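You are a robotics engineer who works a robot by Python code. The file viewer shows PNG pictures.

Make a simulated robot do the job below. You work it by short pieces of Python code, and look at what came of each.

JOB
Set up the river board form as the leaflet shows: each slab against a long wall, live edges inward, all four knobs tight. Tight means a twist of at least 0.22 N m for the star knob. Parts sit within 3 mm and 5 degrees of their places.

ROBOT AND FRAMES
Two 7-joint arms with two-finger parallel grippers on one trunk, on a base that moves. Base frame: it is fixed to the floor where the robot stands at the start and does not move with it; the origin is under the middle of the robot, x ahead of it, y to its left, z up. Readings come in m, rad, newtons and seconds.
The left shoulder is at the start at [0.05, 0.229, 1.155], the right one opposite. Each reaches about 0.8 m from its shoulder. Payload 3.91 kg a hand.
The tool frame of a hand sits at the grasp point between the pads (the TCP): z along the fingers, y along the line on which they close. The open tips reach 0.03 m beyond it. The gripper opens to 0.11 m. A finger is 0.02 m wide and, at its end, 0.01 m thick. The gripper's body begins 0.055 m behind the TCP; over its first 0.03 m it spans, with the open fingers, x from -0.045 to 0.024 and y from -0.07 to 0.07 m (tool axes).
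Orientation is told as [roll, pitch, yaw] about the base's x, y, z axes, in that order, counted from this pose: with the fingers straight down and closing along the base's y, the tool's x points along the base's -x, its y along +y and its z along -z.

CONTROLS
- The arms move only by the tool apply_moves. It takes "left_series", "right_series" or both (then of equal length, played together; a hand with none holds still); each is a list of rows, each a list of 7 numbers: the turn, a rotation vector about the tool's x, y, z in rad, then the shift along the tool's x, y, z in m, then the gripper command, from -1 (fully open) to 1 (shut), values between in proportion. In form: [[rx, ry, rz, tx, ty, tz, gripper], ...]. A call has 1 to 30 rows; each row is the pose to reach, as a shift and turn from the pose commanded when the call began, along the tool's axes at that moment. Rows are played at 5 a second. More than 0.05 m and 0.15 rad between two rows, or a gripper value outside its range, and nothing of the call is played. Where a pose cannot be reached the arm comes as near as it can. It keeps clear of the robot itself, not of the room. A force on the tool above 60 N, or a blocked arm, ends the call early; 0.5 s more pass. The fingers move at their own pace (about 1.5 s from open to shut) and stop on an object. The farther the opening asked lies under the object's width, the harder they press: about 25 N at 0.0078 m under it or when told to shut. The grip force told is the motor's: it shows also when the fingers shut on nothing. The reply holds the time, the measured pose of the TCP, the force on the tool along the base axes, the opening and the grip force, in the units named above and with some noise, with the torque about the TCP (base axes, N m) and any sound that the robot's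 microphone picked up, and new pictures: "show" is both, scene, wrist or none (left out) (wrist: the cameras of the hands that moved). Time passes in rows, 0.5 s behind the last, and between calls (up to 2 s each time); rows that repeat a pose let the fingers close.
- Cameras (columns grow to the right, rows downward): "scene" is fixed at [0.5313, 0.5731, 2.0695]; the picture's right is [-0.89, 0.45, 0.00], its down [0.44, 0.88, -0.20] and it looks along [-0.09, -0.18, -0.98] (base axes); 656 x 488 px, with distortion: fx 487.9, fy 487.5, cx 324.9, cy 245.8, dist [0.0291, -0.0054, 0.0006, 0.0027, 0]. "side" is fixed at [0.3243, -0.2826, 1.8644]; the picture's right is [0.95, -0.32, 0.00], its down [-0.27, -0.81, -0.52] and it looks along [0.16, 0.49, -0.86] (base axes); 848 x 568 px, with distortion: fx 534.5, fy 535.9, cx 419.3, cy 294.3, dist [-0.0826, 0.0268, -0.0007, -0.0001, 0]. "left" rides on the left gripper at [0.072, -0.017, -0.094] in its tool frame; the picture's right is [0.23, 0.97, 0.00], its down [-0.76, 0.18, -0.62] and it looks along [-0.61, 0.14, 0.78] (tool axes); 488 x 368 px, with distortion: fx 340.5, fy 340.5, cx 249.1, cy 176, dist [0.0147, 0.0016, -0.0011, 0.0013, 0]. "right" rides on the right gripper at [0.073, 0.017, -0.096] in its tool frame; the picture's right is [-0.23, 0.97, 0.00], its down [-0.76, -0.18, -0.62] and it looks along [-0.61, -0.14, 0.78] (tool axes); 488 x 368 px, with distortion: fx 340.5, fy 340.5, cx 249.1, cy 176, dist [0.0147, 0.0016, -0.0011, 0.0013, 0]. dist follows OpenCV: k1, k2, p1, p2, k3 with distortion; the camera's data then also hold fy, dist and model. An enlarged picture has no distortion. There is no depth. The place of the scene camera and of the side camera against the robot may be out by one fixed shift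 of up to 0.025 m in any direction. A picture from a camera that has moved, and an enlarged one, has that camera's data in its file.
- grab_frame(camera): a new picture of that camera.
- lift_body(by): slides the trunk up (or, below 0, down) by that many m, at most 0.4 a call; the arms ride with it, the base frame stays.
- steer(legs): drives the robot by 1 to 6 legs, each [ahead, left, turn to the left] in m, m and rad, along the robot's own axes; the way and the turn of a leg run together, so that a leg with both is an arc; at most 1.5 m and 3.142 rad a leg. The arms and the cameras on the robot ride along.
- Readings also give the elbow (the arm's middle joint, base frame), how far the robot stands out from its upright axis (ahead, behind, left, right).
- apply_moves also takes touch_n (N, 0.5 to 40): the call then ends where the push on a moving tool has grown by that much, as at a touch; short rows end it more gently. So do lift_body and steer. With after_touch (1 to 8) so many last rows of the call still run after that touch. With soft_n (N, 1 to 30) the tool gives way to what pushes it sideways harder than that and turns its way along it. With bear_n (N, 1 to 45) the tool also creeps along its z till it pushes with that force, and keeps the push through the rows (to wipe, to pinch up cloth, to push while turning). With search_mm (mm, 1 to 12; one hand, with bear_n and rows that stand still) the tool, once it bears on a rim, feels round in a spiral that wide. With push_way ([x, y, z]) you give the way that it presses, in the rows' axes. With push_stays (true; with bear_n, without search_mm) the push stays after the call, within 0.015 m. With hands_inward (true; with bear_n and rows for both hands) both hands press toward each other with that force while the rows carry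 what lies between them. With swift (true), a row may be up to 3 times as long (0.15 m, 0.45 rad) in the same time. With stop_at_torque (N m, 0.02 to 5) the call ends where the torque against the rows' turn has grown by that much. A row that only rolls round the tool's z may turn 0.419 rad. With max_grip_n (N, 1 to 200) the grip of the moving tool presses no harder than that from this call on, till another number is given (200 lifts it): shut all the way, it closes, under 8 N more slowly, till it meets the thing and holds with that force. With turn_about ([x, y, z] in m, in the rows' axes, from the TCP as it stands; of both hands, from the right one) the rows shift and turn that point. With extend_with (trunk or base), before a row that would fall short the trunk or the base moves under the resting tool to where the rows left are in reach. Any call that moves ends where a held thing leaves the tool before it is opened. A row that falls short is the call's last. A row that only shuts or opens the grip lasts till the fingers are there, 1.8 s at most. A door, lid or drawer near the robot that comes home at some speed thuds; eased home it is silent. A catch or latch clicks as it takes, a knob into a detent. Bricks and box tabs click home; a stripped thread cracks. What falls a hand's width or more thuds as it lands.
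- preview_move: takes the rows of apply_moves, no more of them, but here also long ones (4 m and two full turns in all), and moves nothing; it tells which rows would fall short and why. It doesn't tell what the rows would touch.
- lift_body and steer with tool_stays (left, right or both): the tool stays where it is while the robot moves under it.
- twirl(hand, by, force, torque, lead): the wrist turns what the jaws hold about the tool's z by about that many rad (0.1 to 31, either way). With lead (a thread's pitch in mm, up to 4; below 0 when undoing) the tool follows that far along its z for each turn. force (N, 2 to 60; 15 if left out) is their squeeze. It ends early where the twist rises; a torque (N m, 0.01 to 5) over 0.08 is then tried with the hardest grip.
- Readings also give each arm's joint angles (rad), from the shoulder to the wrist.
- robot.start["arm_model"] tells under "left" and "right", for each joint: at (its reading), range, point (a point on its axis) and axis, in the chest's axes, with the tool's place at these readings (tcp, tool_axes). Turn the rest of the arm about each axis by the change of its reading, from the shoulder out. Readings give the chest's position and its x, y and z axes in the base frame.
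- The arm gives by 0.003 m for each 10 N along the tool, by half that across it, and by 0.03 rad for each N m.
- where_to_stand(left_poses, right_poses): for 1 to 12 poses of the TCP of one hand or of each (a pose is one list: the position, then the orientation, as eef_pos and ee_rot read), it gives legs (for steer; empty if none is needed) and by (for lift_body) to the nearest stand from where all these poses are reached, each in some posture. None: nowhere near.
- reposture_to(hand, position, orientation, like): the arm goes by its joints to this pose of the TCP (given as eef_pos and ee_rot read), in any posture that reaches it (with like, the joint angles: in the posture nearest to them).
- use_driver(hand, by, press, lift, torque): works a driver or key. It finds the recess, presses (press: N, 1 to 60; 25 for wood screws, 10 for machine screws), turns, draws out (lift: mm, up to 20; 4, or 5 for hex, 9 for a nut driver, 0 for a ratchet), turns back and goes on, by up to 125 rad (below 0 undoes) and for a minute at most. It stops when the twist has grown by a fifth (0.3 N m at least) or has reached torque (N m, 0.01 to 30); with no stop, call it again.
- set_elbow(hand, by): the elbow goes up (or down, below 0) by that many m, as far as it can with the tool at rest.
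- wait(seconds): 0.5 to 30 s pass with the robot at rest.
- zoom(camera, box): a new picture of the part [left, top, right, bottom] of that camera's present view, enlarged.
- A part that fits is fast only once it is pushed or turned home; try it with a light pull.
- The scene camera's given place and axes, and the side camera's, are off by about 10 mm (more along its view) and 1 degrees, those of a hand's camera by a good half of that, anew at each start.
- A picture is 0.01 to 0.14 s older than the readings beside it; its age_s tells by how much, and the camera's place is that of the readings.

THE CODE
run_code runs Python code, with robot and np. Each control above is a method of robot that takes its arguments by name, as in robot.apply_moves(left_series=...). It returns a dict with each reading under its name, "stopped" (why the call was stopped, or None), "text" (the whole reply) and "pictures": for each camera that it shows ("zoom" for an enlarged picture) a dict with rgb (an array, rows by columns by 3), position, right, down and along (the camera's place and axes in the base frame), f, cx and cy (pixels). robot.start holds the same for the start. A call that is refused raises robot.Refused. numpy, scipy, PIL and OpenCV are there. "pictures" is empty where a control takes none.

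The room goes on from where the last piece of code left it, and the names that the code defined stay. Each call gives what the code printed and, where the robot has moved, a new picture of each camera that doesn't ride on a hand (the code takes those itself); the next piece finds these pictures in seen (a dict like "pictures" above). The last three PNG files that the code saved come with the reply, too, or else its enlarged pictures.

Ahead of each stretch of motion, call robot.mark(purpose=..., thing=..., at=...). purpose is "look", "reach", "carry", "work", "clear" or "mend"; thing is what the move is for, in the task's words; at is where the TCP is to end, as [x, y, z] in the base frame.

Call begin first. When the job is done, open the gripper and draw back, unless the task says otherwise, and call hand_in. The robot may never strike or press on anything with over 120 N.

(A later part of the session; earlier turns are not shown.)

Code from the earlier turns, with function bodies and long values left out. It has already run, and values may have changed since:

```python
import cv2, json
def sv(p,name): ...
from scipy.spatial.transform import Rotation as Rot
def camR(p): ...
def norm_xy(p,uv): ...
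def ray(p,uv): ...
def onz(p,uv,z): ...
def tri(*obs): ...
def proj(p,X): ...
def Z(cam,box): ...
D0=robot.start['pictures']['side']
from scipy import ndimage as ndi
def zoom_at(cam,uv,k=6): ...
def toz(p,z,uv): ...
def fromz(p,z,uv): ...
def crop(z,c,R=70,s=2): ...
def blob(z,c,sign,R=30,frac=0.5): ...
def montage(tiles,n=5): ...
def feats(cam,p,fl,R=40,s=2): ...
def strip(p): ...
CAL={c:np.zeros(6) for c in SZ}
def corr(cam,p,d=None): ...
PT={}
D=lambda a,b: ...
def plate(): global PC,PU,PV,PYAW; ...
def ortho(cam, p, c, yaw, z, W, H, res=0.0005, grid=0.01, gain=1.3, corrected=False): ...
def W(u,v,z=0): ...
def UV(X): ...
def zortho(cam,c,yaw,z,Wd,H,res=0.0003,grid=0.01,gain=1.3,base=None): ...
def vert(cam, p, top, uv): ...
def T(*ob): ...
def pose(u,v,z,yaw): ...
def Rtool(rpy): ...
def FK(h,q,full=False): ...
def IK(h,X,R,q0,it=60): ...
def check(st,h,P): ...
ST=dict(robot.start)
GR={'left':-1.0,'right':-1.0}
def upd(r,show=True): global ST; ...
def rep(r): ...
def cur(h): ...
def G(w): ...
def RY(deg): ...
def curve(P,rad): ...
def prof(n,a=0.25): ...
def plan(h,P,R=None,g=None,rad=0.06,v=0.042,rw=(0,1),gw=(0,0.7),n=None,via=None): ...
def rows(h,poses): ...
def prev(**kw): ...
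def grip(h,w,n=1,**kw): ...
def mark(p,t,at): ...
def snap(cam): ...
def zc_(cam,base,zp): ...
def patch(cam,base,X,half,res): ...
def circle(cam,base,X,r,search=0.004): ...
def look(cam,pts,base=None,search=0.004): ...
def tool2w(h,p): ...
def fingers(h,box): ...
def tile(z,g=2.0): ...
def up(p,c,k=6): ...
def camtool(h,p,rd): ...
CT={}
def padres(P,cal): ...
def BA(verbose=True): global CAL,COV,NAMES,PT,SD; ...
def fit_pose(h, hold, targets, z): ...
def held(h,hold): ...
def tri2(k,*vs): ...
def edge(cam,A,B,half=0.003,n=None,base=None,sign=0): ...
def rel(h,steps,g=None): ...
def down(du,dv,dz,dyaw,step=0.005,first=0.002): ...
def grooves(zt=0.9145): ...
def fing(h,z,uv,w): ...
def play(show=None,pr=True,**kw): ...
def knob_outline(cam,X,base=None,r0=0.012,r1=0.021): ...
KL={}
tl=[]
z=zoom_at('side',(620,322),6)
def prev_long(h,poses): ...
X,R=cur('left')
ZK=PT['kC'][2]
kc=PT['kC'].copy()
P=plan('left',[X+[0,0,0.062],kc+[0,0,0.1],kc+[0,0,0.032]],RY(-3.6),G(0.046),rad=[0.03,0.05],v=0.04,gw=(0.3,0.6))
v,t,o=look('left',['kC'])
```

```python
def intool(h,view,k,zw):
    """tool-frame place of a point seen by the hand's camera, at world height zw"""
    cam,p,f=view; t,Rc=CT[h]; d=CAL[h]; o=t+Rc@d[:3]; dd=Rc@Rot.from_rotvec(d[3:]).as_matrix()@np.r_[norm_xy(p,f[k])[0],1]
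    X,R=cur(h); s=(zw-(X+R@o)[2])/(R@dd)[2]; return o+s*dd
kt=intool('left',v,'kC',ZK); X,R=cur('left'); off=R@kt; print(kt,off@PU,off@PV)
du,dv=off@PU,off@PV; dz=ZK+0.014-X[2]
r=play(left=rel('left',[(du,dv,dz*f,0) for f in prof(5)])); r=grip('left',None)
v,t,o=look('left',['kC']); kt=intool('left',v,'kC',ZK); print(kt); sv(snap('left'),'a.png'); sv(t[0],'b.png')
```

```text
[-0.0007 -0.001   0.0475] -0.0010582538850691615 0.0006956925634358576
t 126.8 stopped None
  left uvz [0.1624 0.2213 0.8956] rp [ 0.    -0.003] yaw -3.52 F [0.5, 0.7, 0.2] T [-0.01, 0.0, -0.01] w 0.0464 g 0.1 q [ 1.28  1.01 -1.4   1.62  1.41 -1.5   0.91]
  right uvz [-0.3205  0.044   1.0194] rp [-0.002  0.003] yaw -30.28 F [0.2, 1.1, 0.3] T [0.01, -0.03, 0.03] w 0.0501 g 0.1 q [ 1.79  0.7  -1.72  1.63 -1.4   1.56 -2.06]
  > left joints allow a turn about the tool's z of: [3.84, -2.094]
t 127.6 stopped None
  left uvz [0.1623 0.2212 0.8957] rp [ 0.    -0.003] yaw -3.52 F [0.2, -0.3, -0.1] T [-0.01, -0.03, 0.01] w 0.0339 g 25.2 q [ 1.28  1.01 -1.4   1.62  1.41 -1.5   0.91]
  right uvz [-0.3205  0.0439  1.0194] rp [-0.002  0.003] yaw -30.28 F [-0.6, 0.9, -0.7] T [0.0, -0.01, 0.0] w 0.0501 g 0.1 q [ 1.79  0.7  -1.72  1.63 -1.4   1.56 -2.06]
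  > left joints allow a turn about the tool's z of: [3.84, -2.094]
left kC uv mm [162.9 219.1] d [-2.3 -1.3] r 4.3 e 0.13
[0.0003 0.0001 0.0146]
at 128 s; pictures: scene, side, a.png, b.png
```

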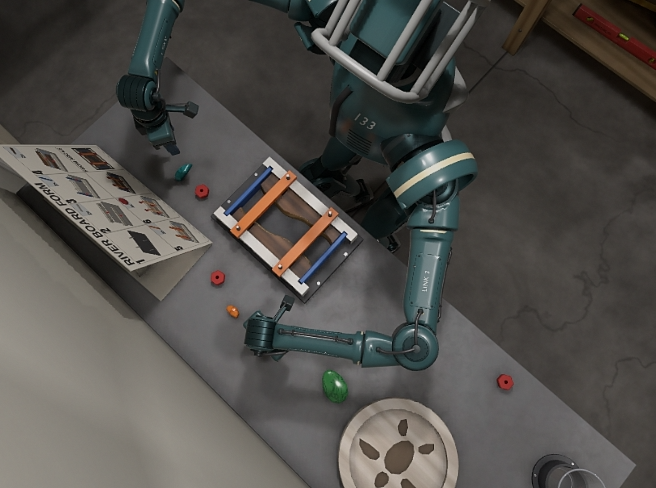

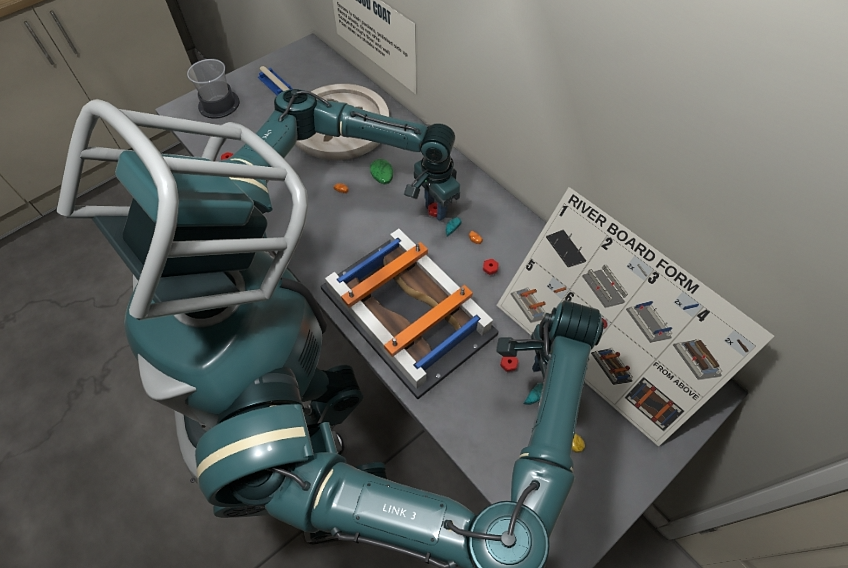

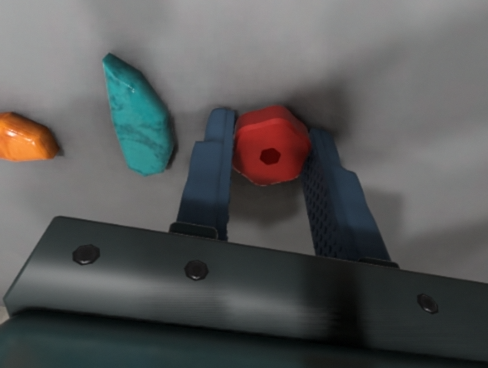

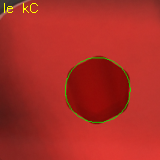

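```python
KT={'left':kt}
def over(h,stud,yaw,gap):
    R=RY(yaw); top=PT[stud].copy(); top[2]+=gap+0.022; return top-R@KT[h],R
X,R=cur('left'); Xt,Rt=over('left','s_fl',66,0.005); print(UV(Xt))
mark('carry','star knob',Xt-[0,0,0.008])
P=plan('left',[X+[0,0,0.10],Xt+[0,0,0.025],Xt],Rt,rad=[0.05,0.022],v=0.035,rw=(0.1,0.85),via=1)
r=play(left=P)
H=held('left',{'kC':KT['left']}); print(UV(H['kC']))
vs,t2,o=look('scene',H); vd,t3,o=look('side',H); sv(montage(t2+t3,5),'b.png'); sv(Z('left',[170,50,370,200]),'a.png')
sv(zoom_at('side',proj(corr('side',D0),H['kC'])[0],6),'c.png')
```

```text
[0.0702 0.0877 0.9906]
t 130.8 stopped None
  left uvz [0.0719 0.0878 0.9892] rp [0.003 0.001] yaw 65.58 F [0.4, 0.0, -0.6] T [-0.03, -0.02, 0.0] w 0.0339 g 25.1 q [ 1.4   0.9  -1.31  2.08  1.54 -1.73  2.68]
  right uvz [-0.3204  0.044   1.0195] rp [-0.002  0.003] yaw -30.28 F [0.3, 0.4, -0.4] T [0.01, 0.03, 0.02] w 0.0501 g 0.0 q [ 1.78  0.7  -1.72  1.63 -1.41  1.56 -2.06]
  > left joints allow a turn about the tool's z of: [5.585, -0.175]
[0.0717 0.0875 0.9746]
scene kC uv mm [68.1 91.2] d [-3.7  3.7] r 5.1 e 0.21
side kC uv mm [71.8 86.9] d [ 0.1 -0.6] r 4.2 e 0.17
at 131 s; pictures: scene, side, b.png, a.png, c.png
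```

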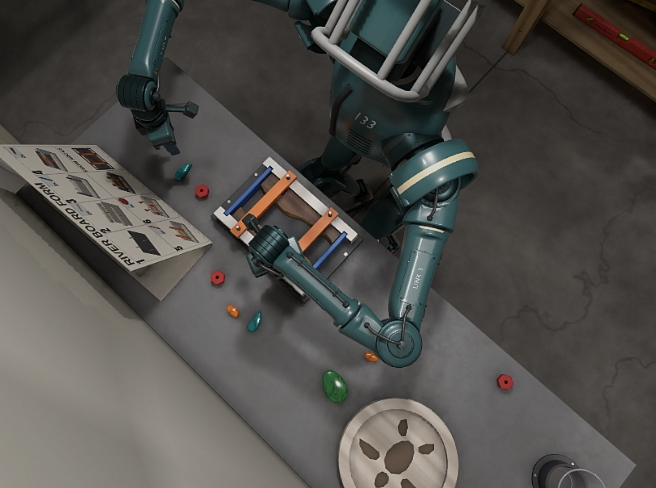

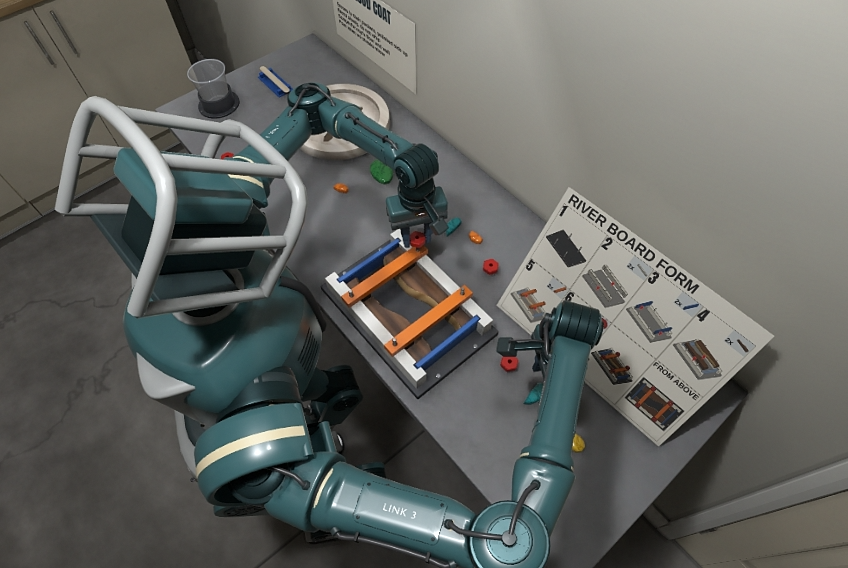

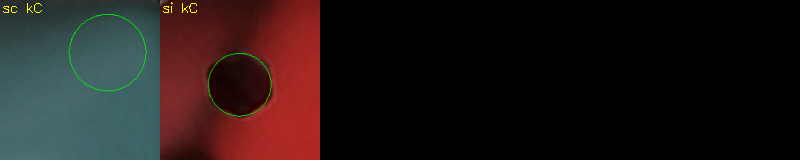

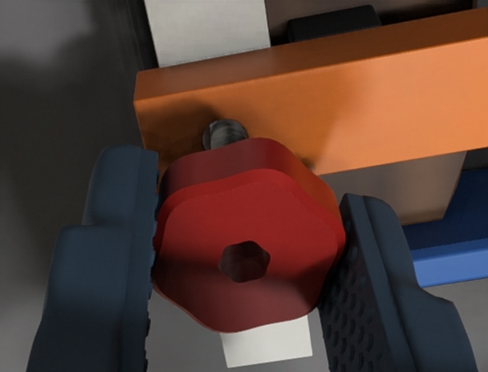

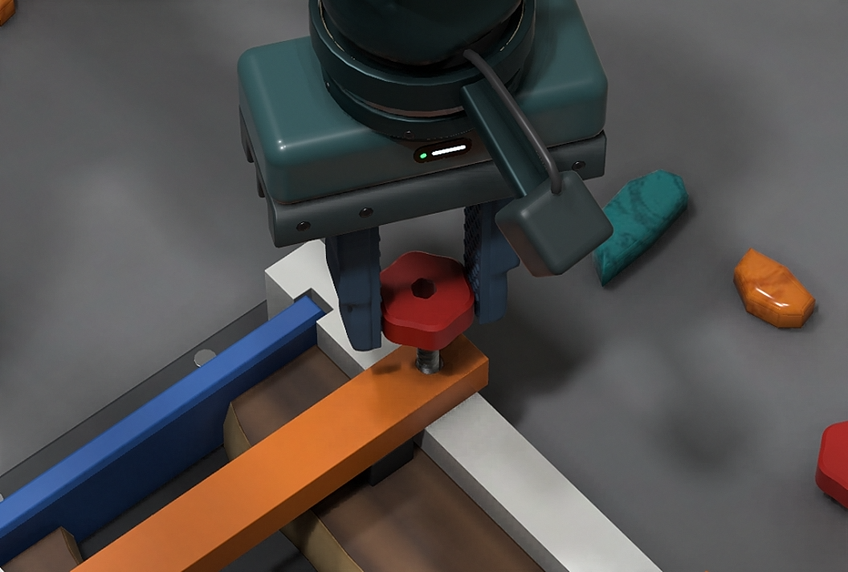

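```python
r=play(left=rel('left',down(-0.0015,0.0003,-0.02,0,step=0.002,first=0.001)),touch_n=4)
H=held('left',{'kC':KT['left']}); print(UV(H['kC']),'bottom above stud top',H['kC'][2]-0.022-PT['s_fl'][2])
vd,t3,o=look('side',H)
sv(zoom_at('side',proj(corr('side',D0),H['kC'])[0],6),'c.png')
```

```text
t 133.8 stopped stopped in row 11 (left hand): the force on the tool changed by as much as was asked; the commanded pose now lies on the row's line, as far along as the tool got
  left uvz [0.0702 0.0879 0.9719] rp [0.001 0.001] yaw 65.64 F [-0.4, 0.9, 0.9] T [0.05, -0.04, -0.01] w 0.0339 g 25.0 q [ 1.37  0.9  -1.33  2.08  1.5  -1.7   2.68]
  right uvz [-0.3206  0.0438  1.0194] rp [-0.002  0.003] yaw -30.28 F [0.2, 0.0, -0.7] T [0.03, 0.02, 0.01] w 0.0501 g 0.0 q [ 1.78  0.7  -1.72  1.63 -1.41  1.56 -2.06]
  > left joints allow a turn about the tool's z of: [5.585, -0.349]
  > stopped in row 11 (left hand): the force on the tool changed by as much as was asked; the commanded pose now lies on the row's line, as far along as the tool got
[0.0699 0.0877 0.9573] bottom above stud top -0.01371837328489911
side kC uv mm [70.4 87.8] d [0.5 0.1] r 4.2 e 0.17
at 134 s; pictures: scene, side, c.png
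```

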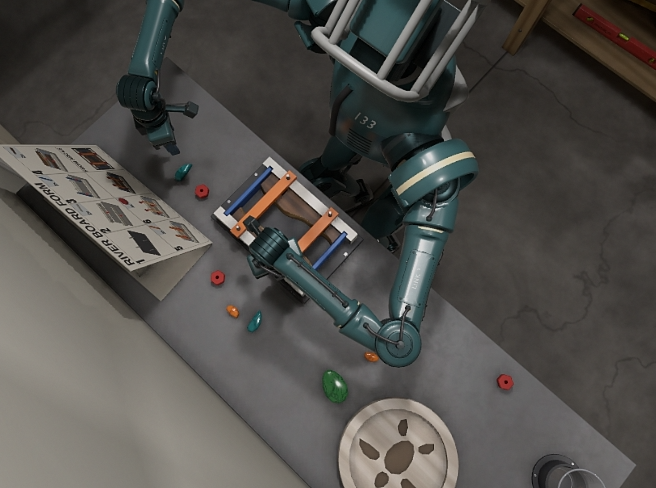

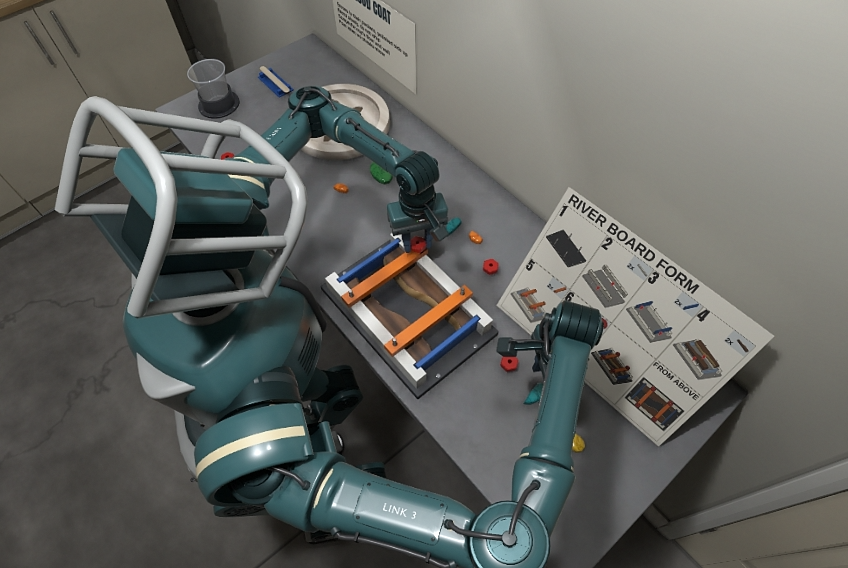

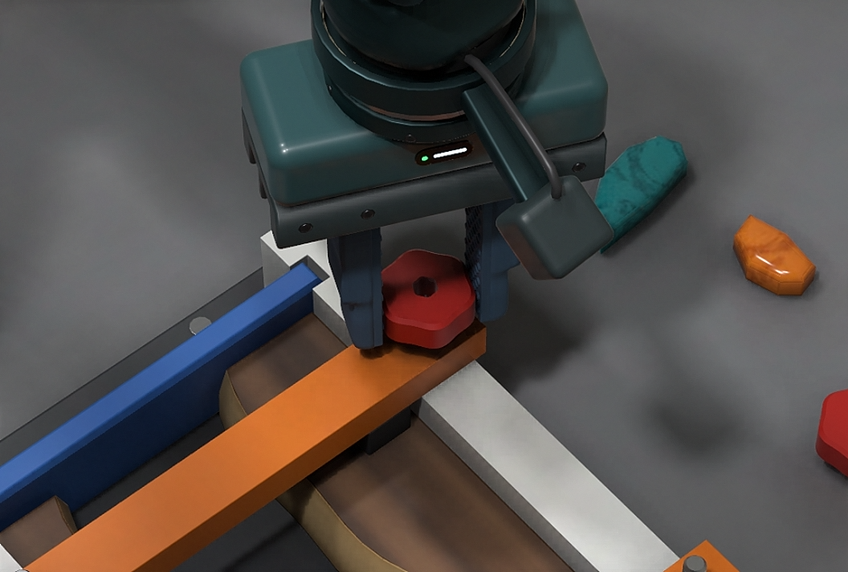

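```python
def roll(h,total,step=0.38,**kw):
    n=int(np.ceil(abs(total)/step)); 
    ser=[[0,0,float(total*(i+1)/n),0,0,0,GR[h]] for i in range(n)]
    t=robot.preview_move(**{h+'_series':ser})['text']
    if 'every row is in reach' not in t: raise RuntimeError(t)
    return upd(robot.apply_moves(**{h+'_series':ser},**kw))
mark('work','star knob',cur('left')[0]-[0,0,0.004])
z0=cur('left')[0][2]
r=roll('left',5.4,bear_n=4,stop_at_torque=0.15)
print(cur('left')[0][2]-z0)
sv(Z('left',[170,50,370,200]),'a.png')
```

```text
t 137.3 stopped None
  left uvz [0.0705 0.0866 0.9716] rp [-0.001 -0.004] yaw 116.17 F [-0.6, -0.2, 5.1] T [0.0, 0.08, 0.05] w 0.0339 g 25.0 q [ 1.35  0.89 -1.32  2.08  1.49 -1.71 -2.72]
  right uvz [-0.3205  0.0437  1.0196] rp [-0.002  0.003] yaw -30.28 F [-0.7, 0.6, 0.2] T [-0.02, 0.01, 0.01] w 0.0501 g 0.0 q [ 1.78  0.7  -1.72  1.63 -1.41  1.56 -2.06]
  > left joints allow a turn about the tool's z of: [0.175, -5.76]
-0.00029999999999996696
at 137 s; pictures: scene, side, a.png
```

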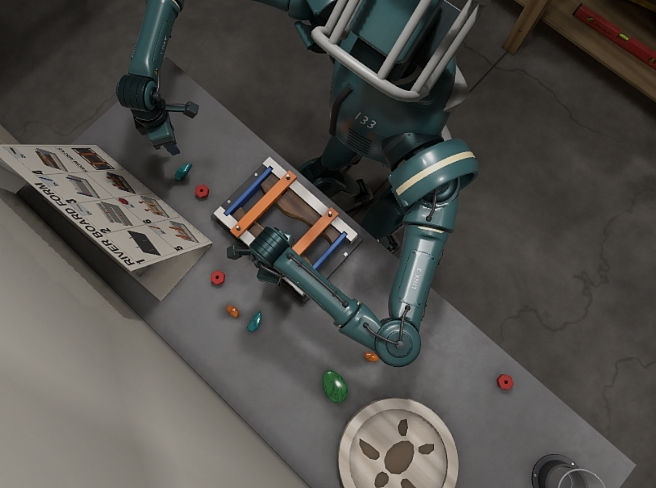

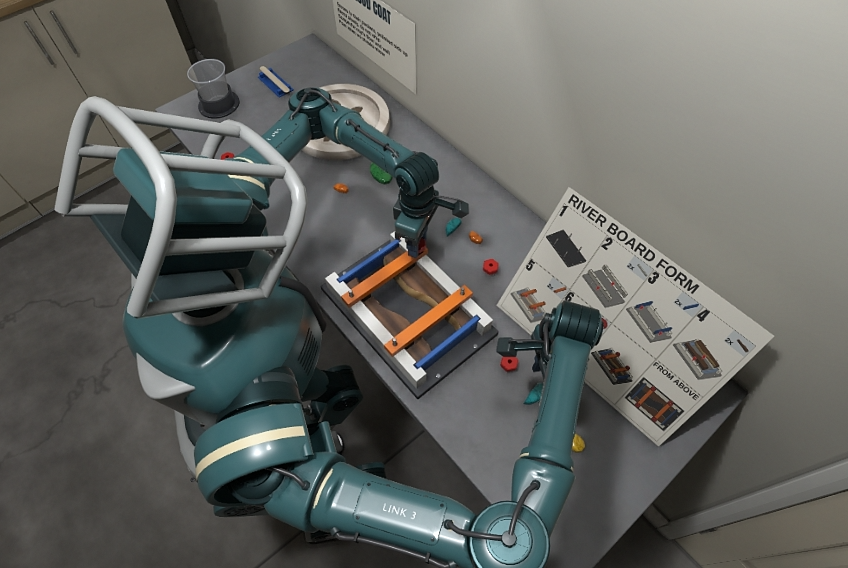

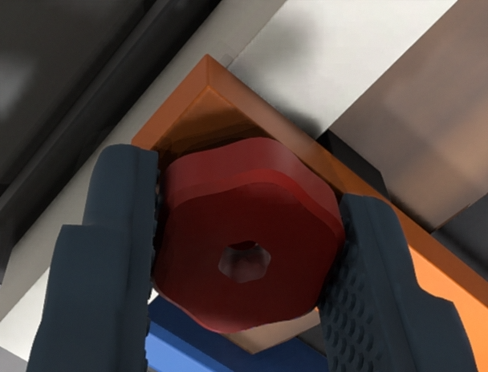

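```python
z0=cur('left')[0][2]
r=upd(robot.twirl(hand='left',by=31,force=15,torque=0.32,lead=1.25)); print({k:v for k,v in r.items() if not k.startswith(('left_','right_')) and k not in('text','pictures')})
GR['left']=G(r['left_gripper_width'])
print(cur('left')[0][2]-z0)
sv(Z('left',[170,50,370,200]),'a.png'); sv(zoom_at('side',proj(corr('side',D0),H['kC'])[0],6),'c.png')
```

```text
t 205.3 stopped None
  left uvz [0.0692 0.0881 0.969 ] rp [-0.003  0.008] yaw 125.57 F [0.8, -0.4, -0.3] T [-0.03, -0.02, 0.04] w 0.0519 g 0.1 q [ 1.13  0.84 -1.06  2.09  1.39 -1.85 -2.58]
  right uvz [-0.3205  0.0439  1.0194] rp [-0.002  0.003] yaw -30.28 F [-0.5, -0.3, -1.1] T [-0.05, -0.03, -0.05] w 0.0501 g 0.1 q [ 1.78  0.7  -1.72  1.63 -1.41  1.56 -2.06]
  > fingers rolled: 18.675
  > strokes: 7
{'stopped': None, 't': 205.3, 'trunk travel left (down, up)': [-0.382, 0.121], 'robot x, y, heading': [0.151, 0.1364, -0.0], 'stands out': [0.541, 0.295, 0.516, 0.479], 'chest position': [0.1487, 0.1363, 1.1618], 'chest axes': [[1.0, -0.0014, 0.0], [0.0014, 1.0, 0.0], [0.0, 0.0, 1.0]], 'fingers rolled': 18.675, 'strokes': 7}
-0.0026000000000000467
at 205 s; pictures: scene, side, a.png, c.png
```

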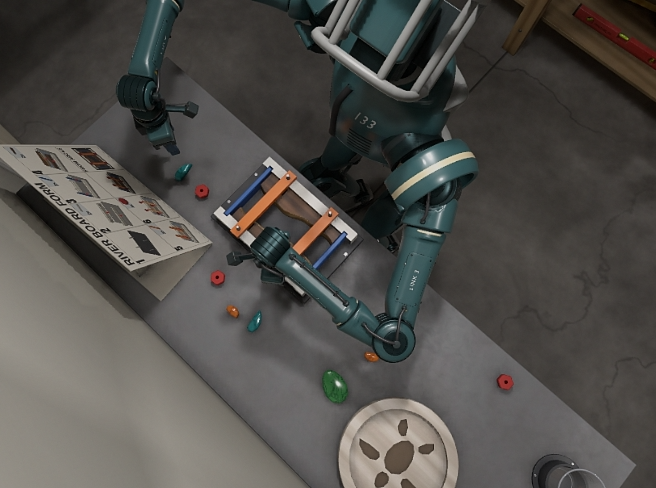

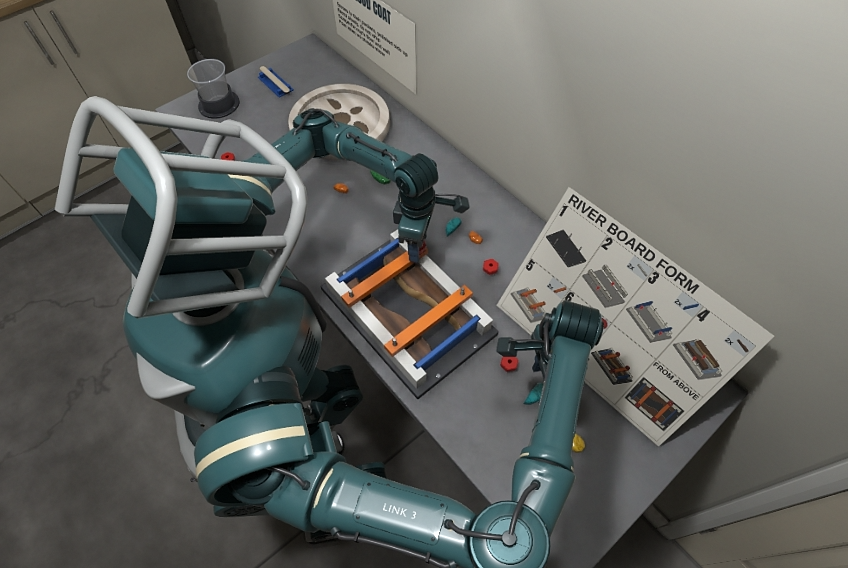

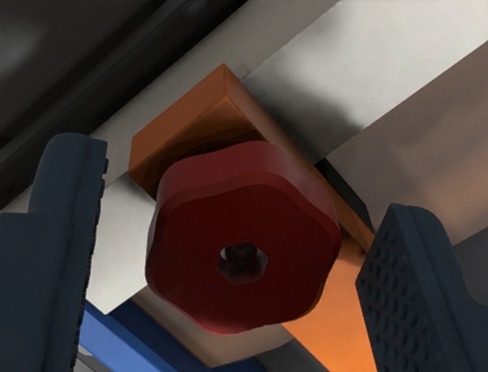

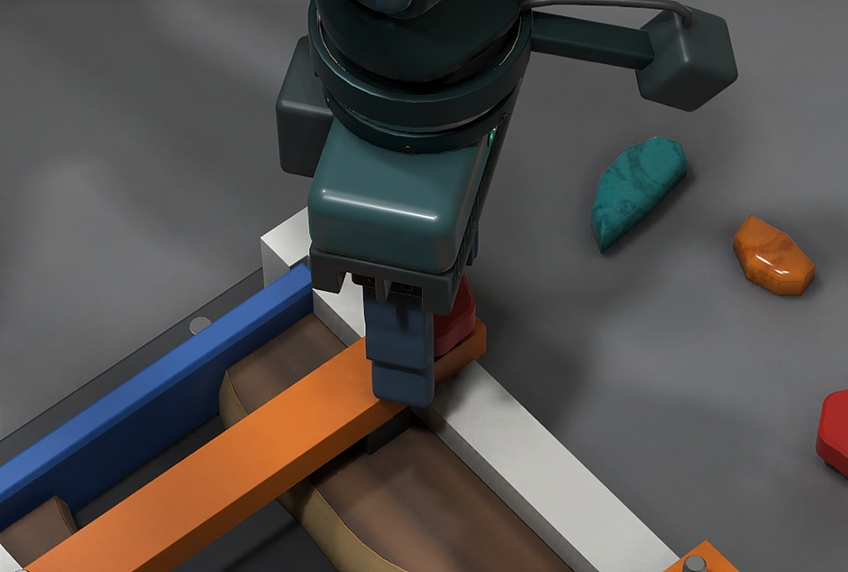

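```python
print(r['text'])
def knob_z(h,stud,zg):
    Xg=PT[stud].copy(); Xg[2]=zg
    v,t,o=look(h,{'k':Xg}); kt=intool(h,v,'k',zg); X,R=cur(h)
    cam,p,f=v; o_,d_=ray(corr(cam,p),f['k']); s=((Xg[:2]-o_[:2])@d_[:2])/(d_[:2]@d_[:2]); print('z by the plumb line',(o_+s*d_)[2],'in tool',kt); return t[0]
sv(knob_z('left','s_fl',0.954),'a.png')
```

```text
t: 205.3
left_eef_pos: [0.5415, 0.3282, 0.969]
left_ee_rot: [-0.003, 0.008, 2.559]
left_force: [0.8, -0.4, -0.3]
left_mean force: [-0.02, -0.18, 0.09]
left_ft_torque: [-0.03, -0.02, 0.04]
left_gripper_width: 0.0519
left_gripper_force: 0.1
left_joint angles: [1.133, 0.838, -1.065, 2.086, 1.388, -1.854, -2.576]
left_elbow: [0.4024, 0.5842, 1.0721]
right_eef_pos: [0.6402, -0.0514, 1.0194]
right_ee_rot: [-0.002, 0.003, -0.161]
right_force: [-0.5, -0.3, -1.1]
right_mean force: [0.03, 0.0, -0.14]
right_ft_torque: [-0.05, -0.03, -0.05]
right_gripper_width: 0.0501
right_gripper_force: 0.1
right_joint angles: [1.784, 0.698, -1.719, 1.632, -1.408, 1.555, -2.065]
right_elbow: [0.4422, -0.2788, 1.2123]
trunk travel left (down, up): [-0.382, 0.121]
robot x, y, heading: [0.151, 0.1364, -0.0]
stands out: [0.541, 0.295, 0.516, 0.479]
chest position: [0.1487, 0.1363, 1.1618]
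chest axes: [[1.0, -0.0014, 0.0], [0.0014, 1.0, 0.0], [0.0, 0.0, 1.0]]
fingers rolled: 18.675
strokes: 7
left k uv mm [67.8 86.9] d [-2.2 -0.6] r 4.4 e 0.15
z by the plumb line 0.9528282855802163 in tool [-0.0004 -0.0001  0.015 ]
at 205 s; pictures: a.png
```

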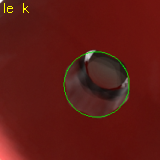

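```python
r=upd(robot.twirl(hand='left',by=12,force=15,torque=0.32,lead=1.25)); GR['left']=G(r['left_gripper_width'])
sv(Z('left',[170,50,370,200]),'a.png'); sv(knob_z('left','s_fl',0.953),'b.png')
```

```text
t 228.7 stopped the twist at the wrist rose to the torque asked for
  left uvz [0.0695 0.088  0.9689] rp [0.005 0.003] yaw -153.63 F [0.0, 0.0, 0.0] T [-0.02, -0.01, -0.01] w 0.0522 g 0.1 q [ 1.05  0.8  -0.97  2.08  1.35 -1.92 -1.18]
  right uvz [-0.3205  0.044   1.0194] rp [-0.002  0.003] yaw -30.28 F [-0.1, -0.1, -1.0] T [-0.01, 0.01, 0.01] w 0.0501 g 0.0 q [ 1.78  0.7  -1.72  1.63 -1.41  1.56 -2.06]
  > fingers rolled: 1.902
  > strokes: 3
  > stopped: the twist at the wrist rose to the torque asked for
left k uv mm [68.5 87.6] d [-1.5  0.2] r 4.3 e 0.13
z by the plumb line 0.9542948576299108 in tool [-0.0006  0.0002  0.0159]
at 229 s; pictures: scene, side, a.png, b.png
```

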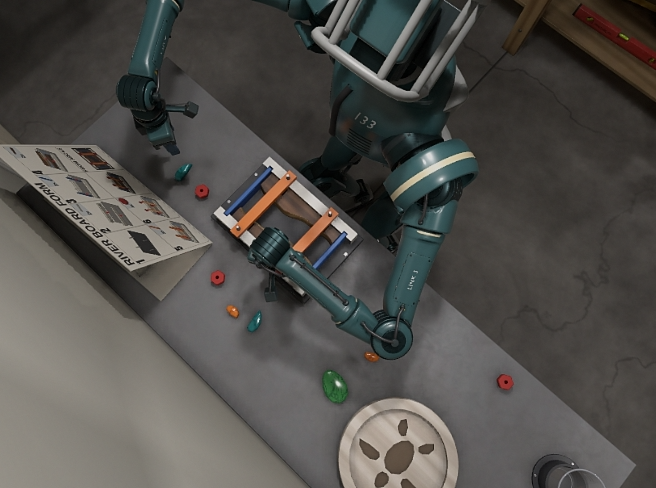

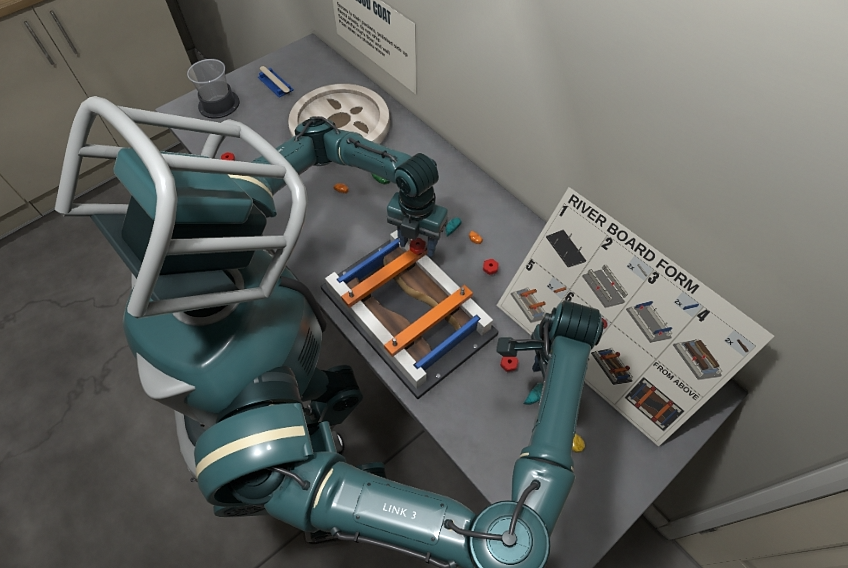

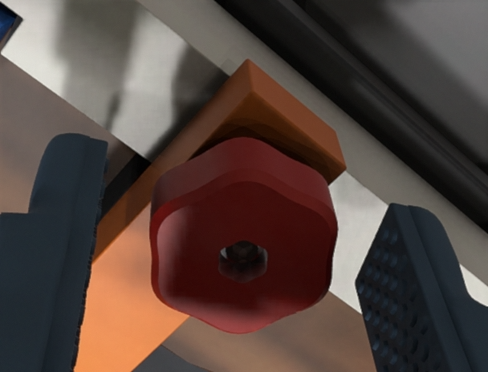

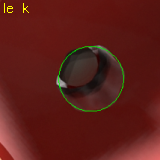

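```python
X,R=cur('left'); kd=PT['kD'].copy(); kd[2]=ZK+0.014; ka=PT['kA'].copy(); ka[2]=ZK+0.014
mark('reach','star knob',kd)
PLp=plan('left',[X+[0,0,0.045],W(0.33,0.08,1.015),kd+[0,0,0.09],kd+[0,0,0.032]],RY(-59),G(0.046),rad=[0.02,0.12,0.05],v=0.044,rw=(0.12,0.9),gw=(0.3,0.6),via=1)
PRp=plan('right',[ka+[0,0,0.08],ka+[0,0,0.032]],RY(-29),G(0.046),rad=0.04,n=10)
Xr,Rr=cur('right'); PRp=[(Xr,Rr,GR['right'])]*(len(PLp)-10)+PRp
r=play(left=PLp,right=PRp); print(UV(r['left_elbow']))
vl,t,o=look('left',['kD']); vr,t2,o=look('right',['kA']); sv(np.hstack([snap('left')['rgb'],snap('right')['rgb']]),'a.png')
kl=intool('left',vl,'kD',ZK); kr=intool('right',vr,'kA',ZK); print(kl,kr)
sv(zoom_at('side',(400,270),5),'b.png')
```

```text
t 232.9 stopped None
  left uvz [ 0.6372 -0.073   0.9254] rp [-0.002 -0.004] yaw -59.15 F [-0.5, 0.8, 0.2] T [0.01, 0.03, -0.01] w 0.0465 g 0.1 q [ 1.36  2.39 -1.72  1.67  1.7  -1.27 -1.41]
  right uvz [-0.2294  0.0769  0.9272] rp [ 0.    -0.005] yaw -29.25 F [0.6, -0.1, -0.1] T [-0.03, 0.02, 0.02] w 0.0461 g 0.0 q [ 1.61  0.44 -1.77  1.56 -1.54  1.39 -1.89]
  > left joints allow a turn about the tool's z of: [1.571, -5.061]
  > right joints allow a turn about the tool's z of: [4.887, -1.047]
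[ 0.51   -0.3332  1.2063]
left kD uv mm [637.1 -75.2] d [ 0.3 -0.6] r 4.4 e 0.14
right kA uv mm [-228.5   77.5] d [-1.1  0.9] r 4.3 e 0.15
[ 0.0007 -0.0025  0.0443] [0.     0.     0.0461]
at 233 s; pictures: scene, side, a.png, b.png
```

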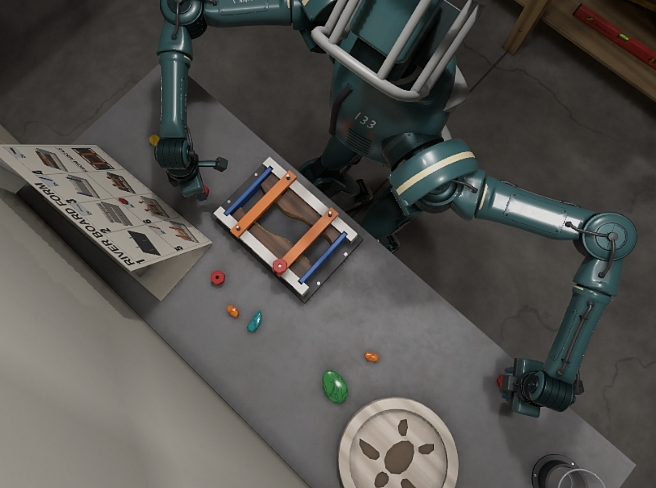

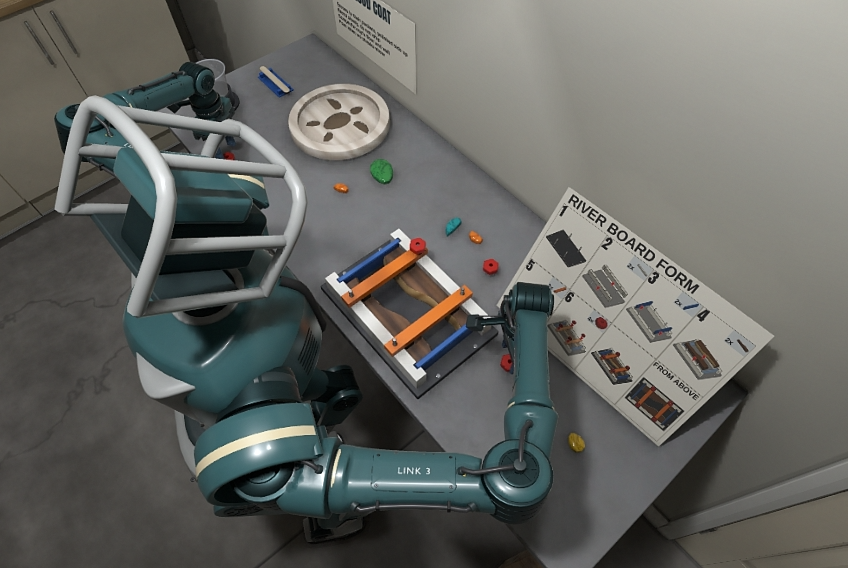

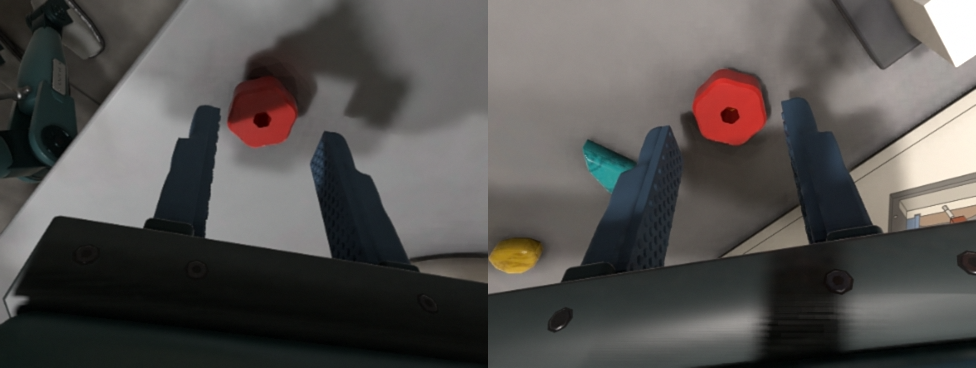

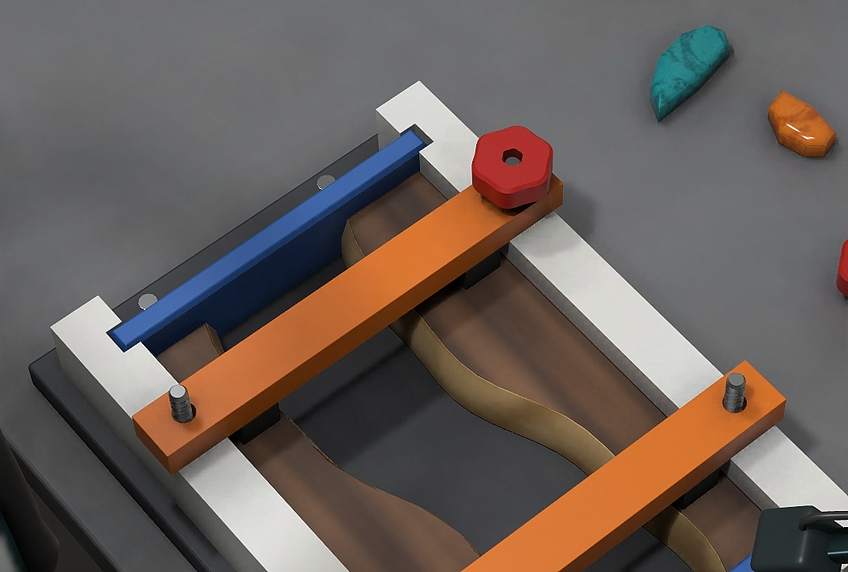

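```python
Xg=PT['s_fl'].copy();Xg[2]=0.9526
vs,t2,o=look('scene',{'k':Xg}); vd,t3,o=look('side',{'k':Xg}); tri2('k',vs,vd)
def to_knob(h,kt):
    X,R=cur(h); off=R@kt; dz=ZK+0.014-X[2]
    return rel(h,[(off@PU*min(1,2*f),off@PV*min(1,2*f),dz*f,0) for f in prof(5)])
mark('reach','star knob',ka)
r=play(left=to_knob('left',kl),right=to_knob('right',kr))
r=upd(robot.apply_moves(left_series=[[0,0,0,0,0,0,1.0]],right_series=[[0,0,0,0,0,0,1.0]])); GR['left']=GR['right']=1.0
vl,t,o=look('left',['kD']); vr,t4,o=look('right',['kA']); sv(np.hstack([snap('left')['rgb'],snap('right')['rgb']]),'a.png'); sv(montage(t2+t3+t+t4,4),'b.png')
KT['left']=intool('left',vl,'kD',ZK); KT['right']=intool('right',vr,'kA',ZK); print(KT)
```

```text
scene k uv mm [69.6 87.3] d [-0.4 -0.1] r 4.1 e 0.14
side k uv mm [70.2 87.7] d [0.2 0.2] r 4.3 e 0.13
k uvz mm [ 69.8  87.4 953.3] [0.0, 0.0]
t 234.2 stopped None
  left uvz [ 0.6367 -0.0748  0.8962] rp [-0.002 -0.004] yaw -59.15 F [-0.6, 0.0, -0.3] T [-0.04, -0.01, 0.03] w 0.0465 g 0.1 q [ 1.4   2.37 -1.82  1.66  1.68 -1.2  -1.41]
  right uvz [-0.2262  0.0765  0.8939] rp [-0.001 -0.003] yaw -28.73 F [0.5, 0.4, -0.3] T [-0.05, -0.01, 0.02] w 0.0461 g 0.0 q [ 1.56  0.43 -1.79  1.53 -1.58  1.34 -1.9 ]
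  > left joints allow a turn about the tool's z of: [1.571, -5.061]
  > right joints allow a turn about the tool's z of: [4.887, -1.047]
t 235.0 stopped None
  left uvz [ 0.6367 -0.0747  0.8962] rp [-0.002 -0.004] yaw -59.15 F [-0.4, 0.1, 0.2] T [0.01, -0.02, 0.05] w 0.0342 g 25.0 q [ 1.4   2.37 -1.82  1.66  1.68 -1.2  -1.41]
  right uvz [-0.2263  0.0765  0.8941] rp [-0.001 -0.003] yaw -28.73 F [0.3, -0.1, -0.2] T [0.0, -0.01, 0.0] w 0.034 g 24.8 q [ 1.56  0.43 -1.79  1.54 -1.58  1.34 -1.9 ]
  > left joints allow a turn about the tool's z of: [1.571, -5.061]
  > right joints allow a turn about the tool's z of: [4.887, -1.047]
left kD uv mm [636.7 -75.2] d [-0.2 -0.7] r 4.4 e 0.14
right kA uv mm [-227.1   77.7] d [0.4 1.1] r 4.3 e 0.14
{'left': array([-0.0012,  0.0001,  0.0151]), 'right': array([0.0004, 0.0001, 0.013 ])}
at 235 s; pictures: scene, side, a.png, b.png
```

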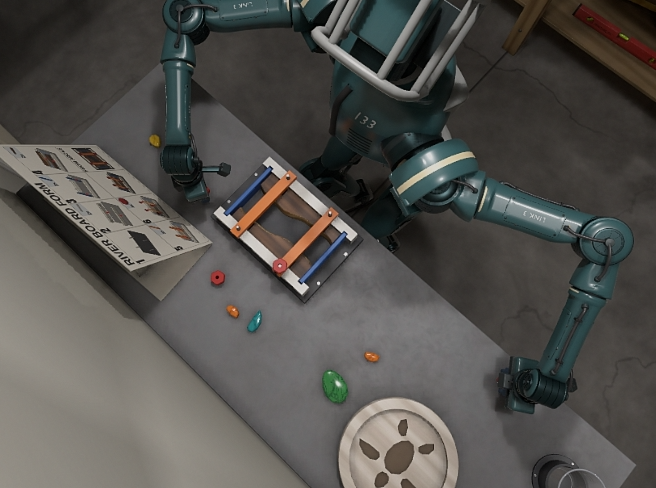

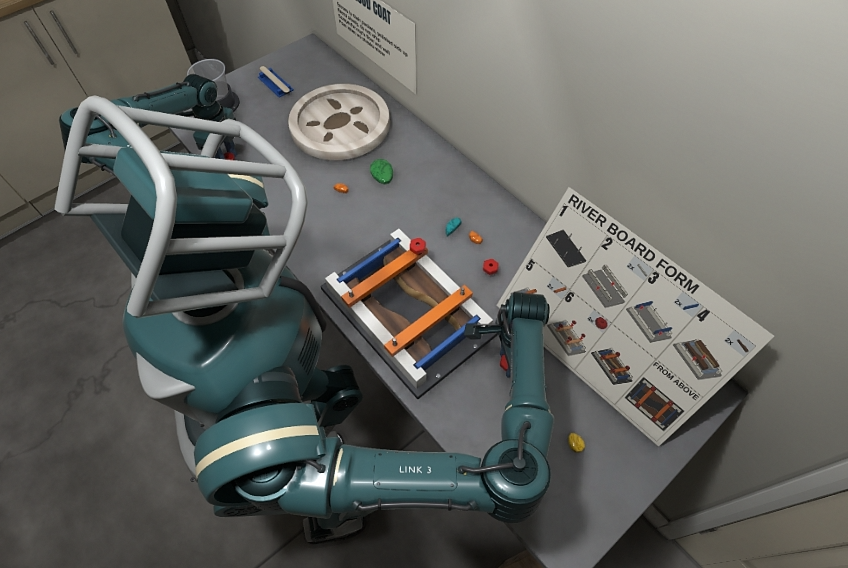

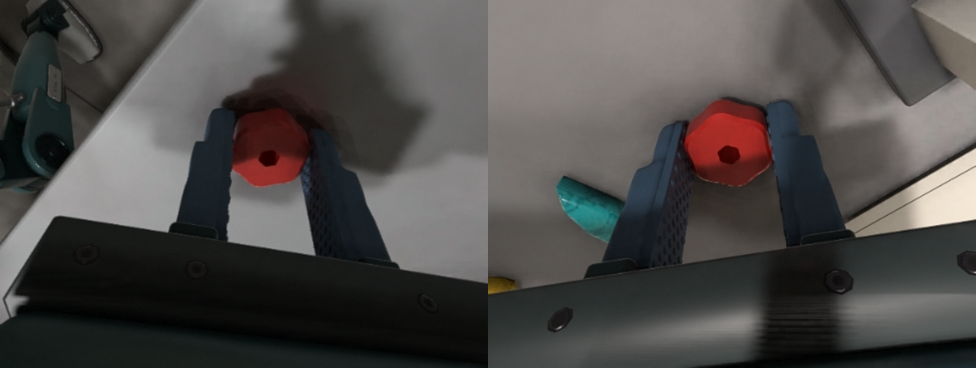

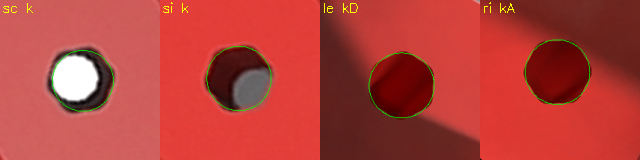

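```python
X,R=cur('right'); Xt,Rt=over('right','s_nl',62,0.006); print(UV(Xt))
q,e,m=IK('right',Xt-np.array(ST['chest position']),Rt,ST['right_joint angles']); print(q,e)
mark('carry','star knob',Xt-[0,0,0.02])
P=plan('right',[X+[0,0,0.115],Xt+[0,0,0.022],Xt],Rt,rad=[0.05,0.02],v=0.04,rw=(0.15,0.85),via=1)
r=play(right=P)
H=held('right',{'kA':KT['right']}); print(UV(H['kA']))
vd,t3,o=look('side',H); sv(t3[0],'b.png')
zq=Z('right',[140,50,340,200]); im=zq['rgb'].copy()
for z in(0.9312,0.94,0.949):
    c=PT['s_nl'].copy();c[2]=z; uv=proj(corr('right',zq),[c+0.004*np.array([np.cos(a),np.sin(a),0]) for a in np.linspace(0,6.28,24)]); cv2.polylines(im,[(uv*8).astype(np.int32)],True,(0,255,0),1,cv2.LINE_AA,3)
sv(cv2.resize(im,None,fx=2,fy=2),'a.png')
```

```text
[ 0.0703 -0.0871  0.9901]
[ 1.7867 -0.208  -1.6385  1.8396 -1.3948  1.4082 -2.5651] 9.62449705409718e-17
t 239.4 stopped None
  left uvz [ 0.6368 -0.0748  0.8962] rp [-0.002 -0.004] yaw -59.15 F [0.2, 0.3, -0.5] T [-0.02, 0.0, 0.03] w 0.0342 g 25.0 q [ 1.41  2.37 -1.82  1.66  1.66 -1.2  -1.41]
  right uvz [ 0.0688 -0.0861  0.9914] rp [-0.001 -0.002] yaw 61.63 F [1.0, 0.0, 0.0] T [-0.02, -0.02, -0.01] w 0.034 g 24.8 q [ 1.72 -0.21 -1.6   1.84 -1.44  1.47 -2.55]
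  > right joints allow a turn about the tool's z of: [0.524, -0.349]
[ 0.0685 -0.0864  0.9784]
side kA uv mm [ 70.5 -85.9] d [2.  0.5] r 4.3 e 0.14
at 239 s; pictures: scene, side, b.png, a.png
```

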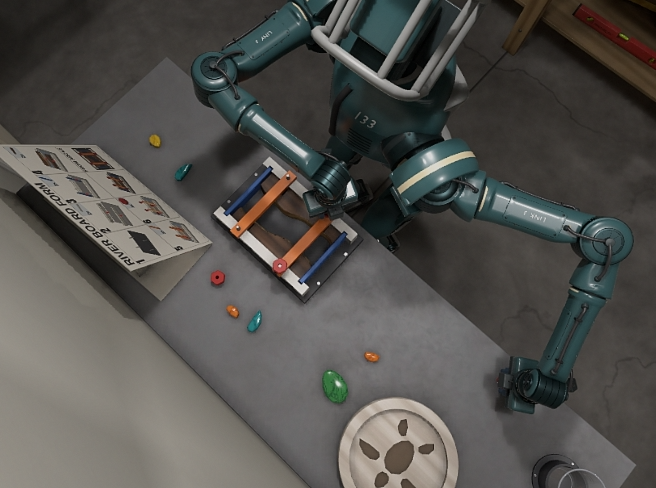

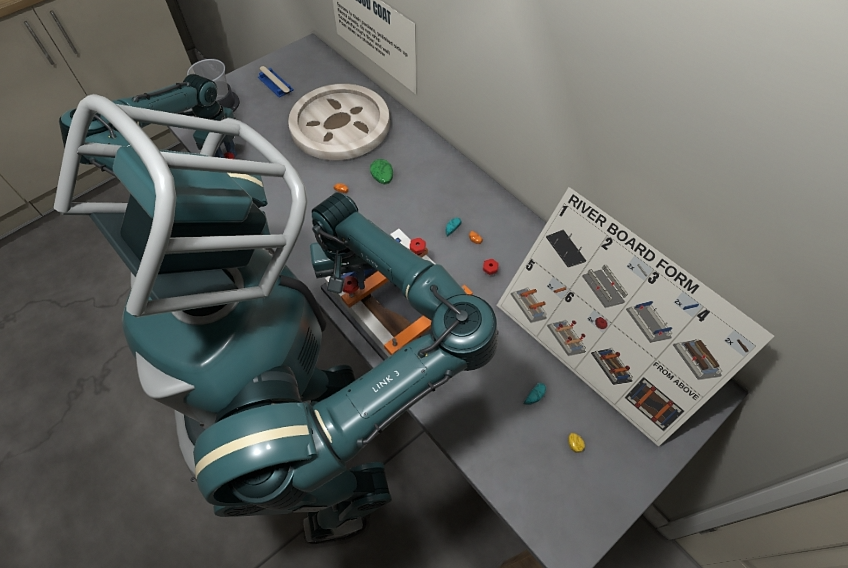

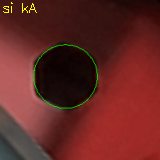

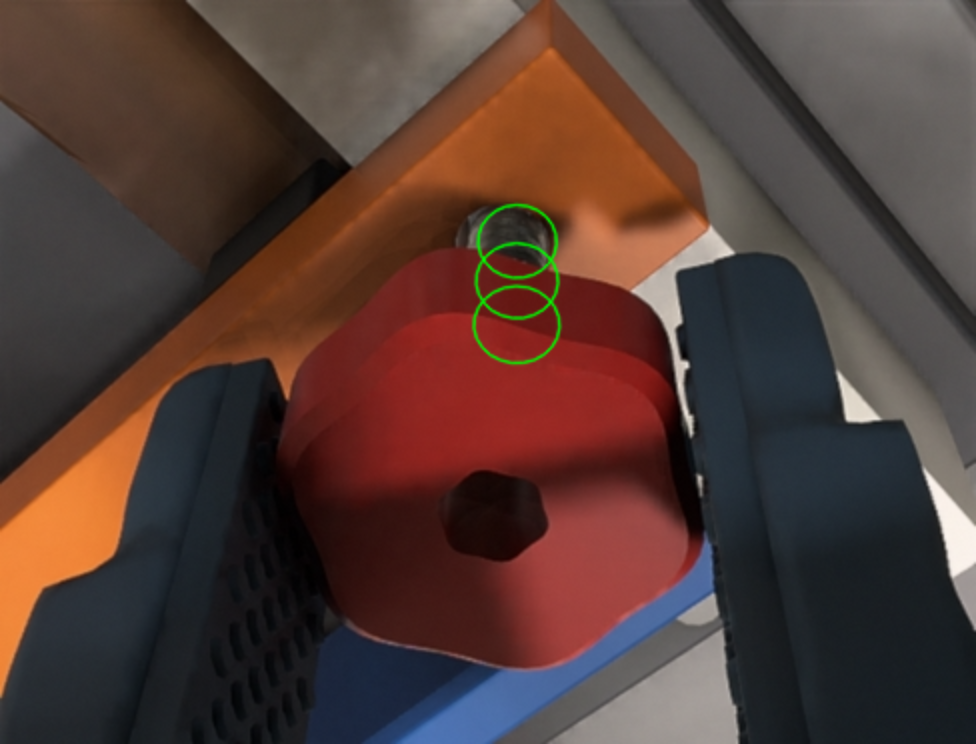

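```python
for dz in(0,0.02):
    print(robot.preview_move(right_series=[[0,0,0.35*i,0,0,dz,1.0] for i in range(1,16)])['text'])
```

```text
right hand would fall short: row 3, 4, 5, 6, 7, 8, 9, 10, 11, 12, 13, 14, 15 (row 3: the arm would meet the robot's body; short by 0.0 m and 0.367 rad; another posture of the arm reaches the last pose; with extend_with the robot looks for a place from which the rows are in reach)
right hand would fall short: row 3, 4, 5, 6, 7, 8, 9, 10, 11, 12, 13, 14, 15 (row 3: the arm would meet the robot's body; short by 0.0 m and 0.367 rad; another posture of the arm reaches the last pose; with extend_with the robot looks for a place from which the rows are in reach)
at 239 s; pictures: scene, side
```

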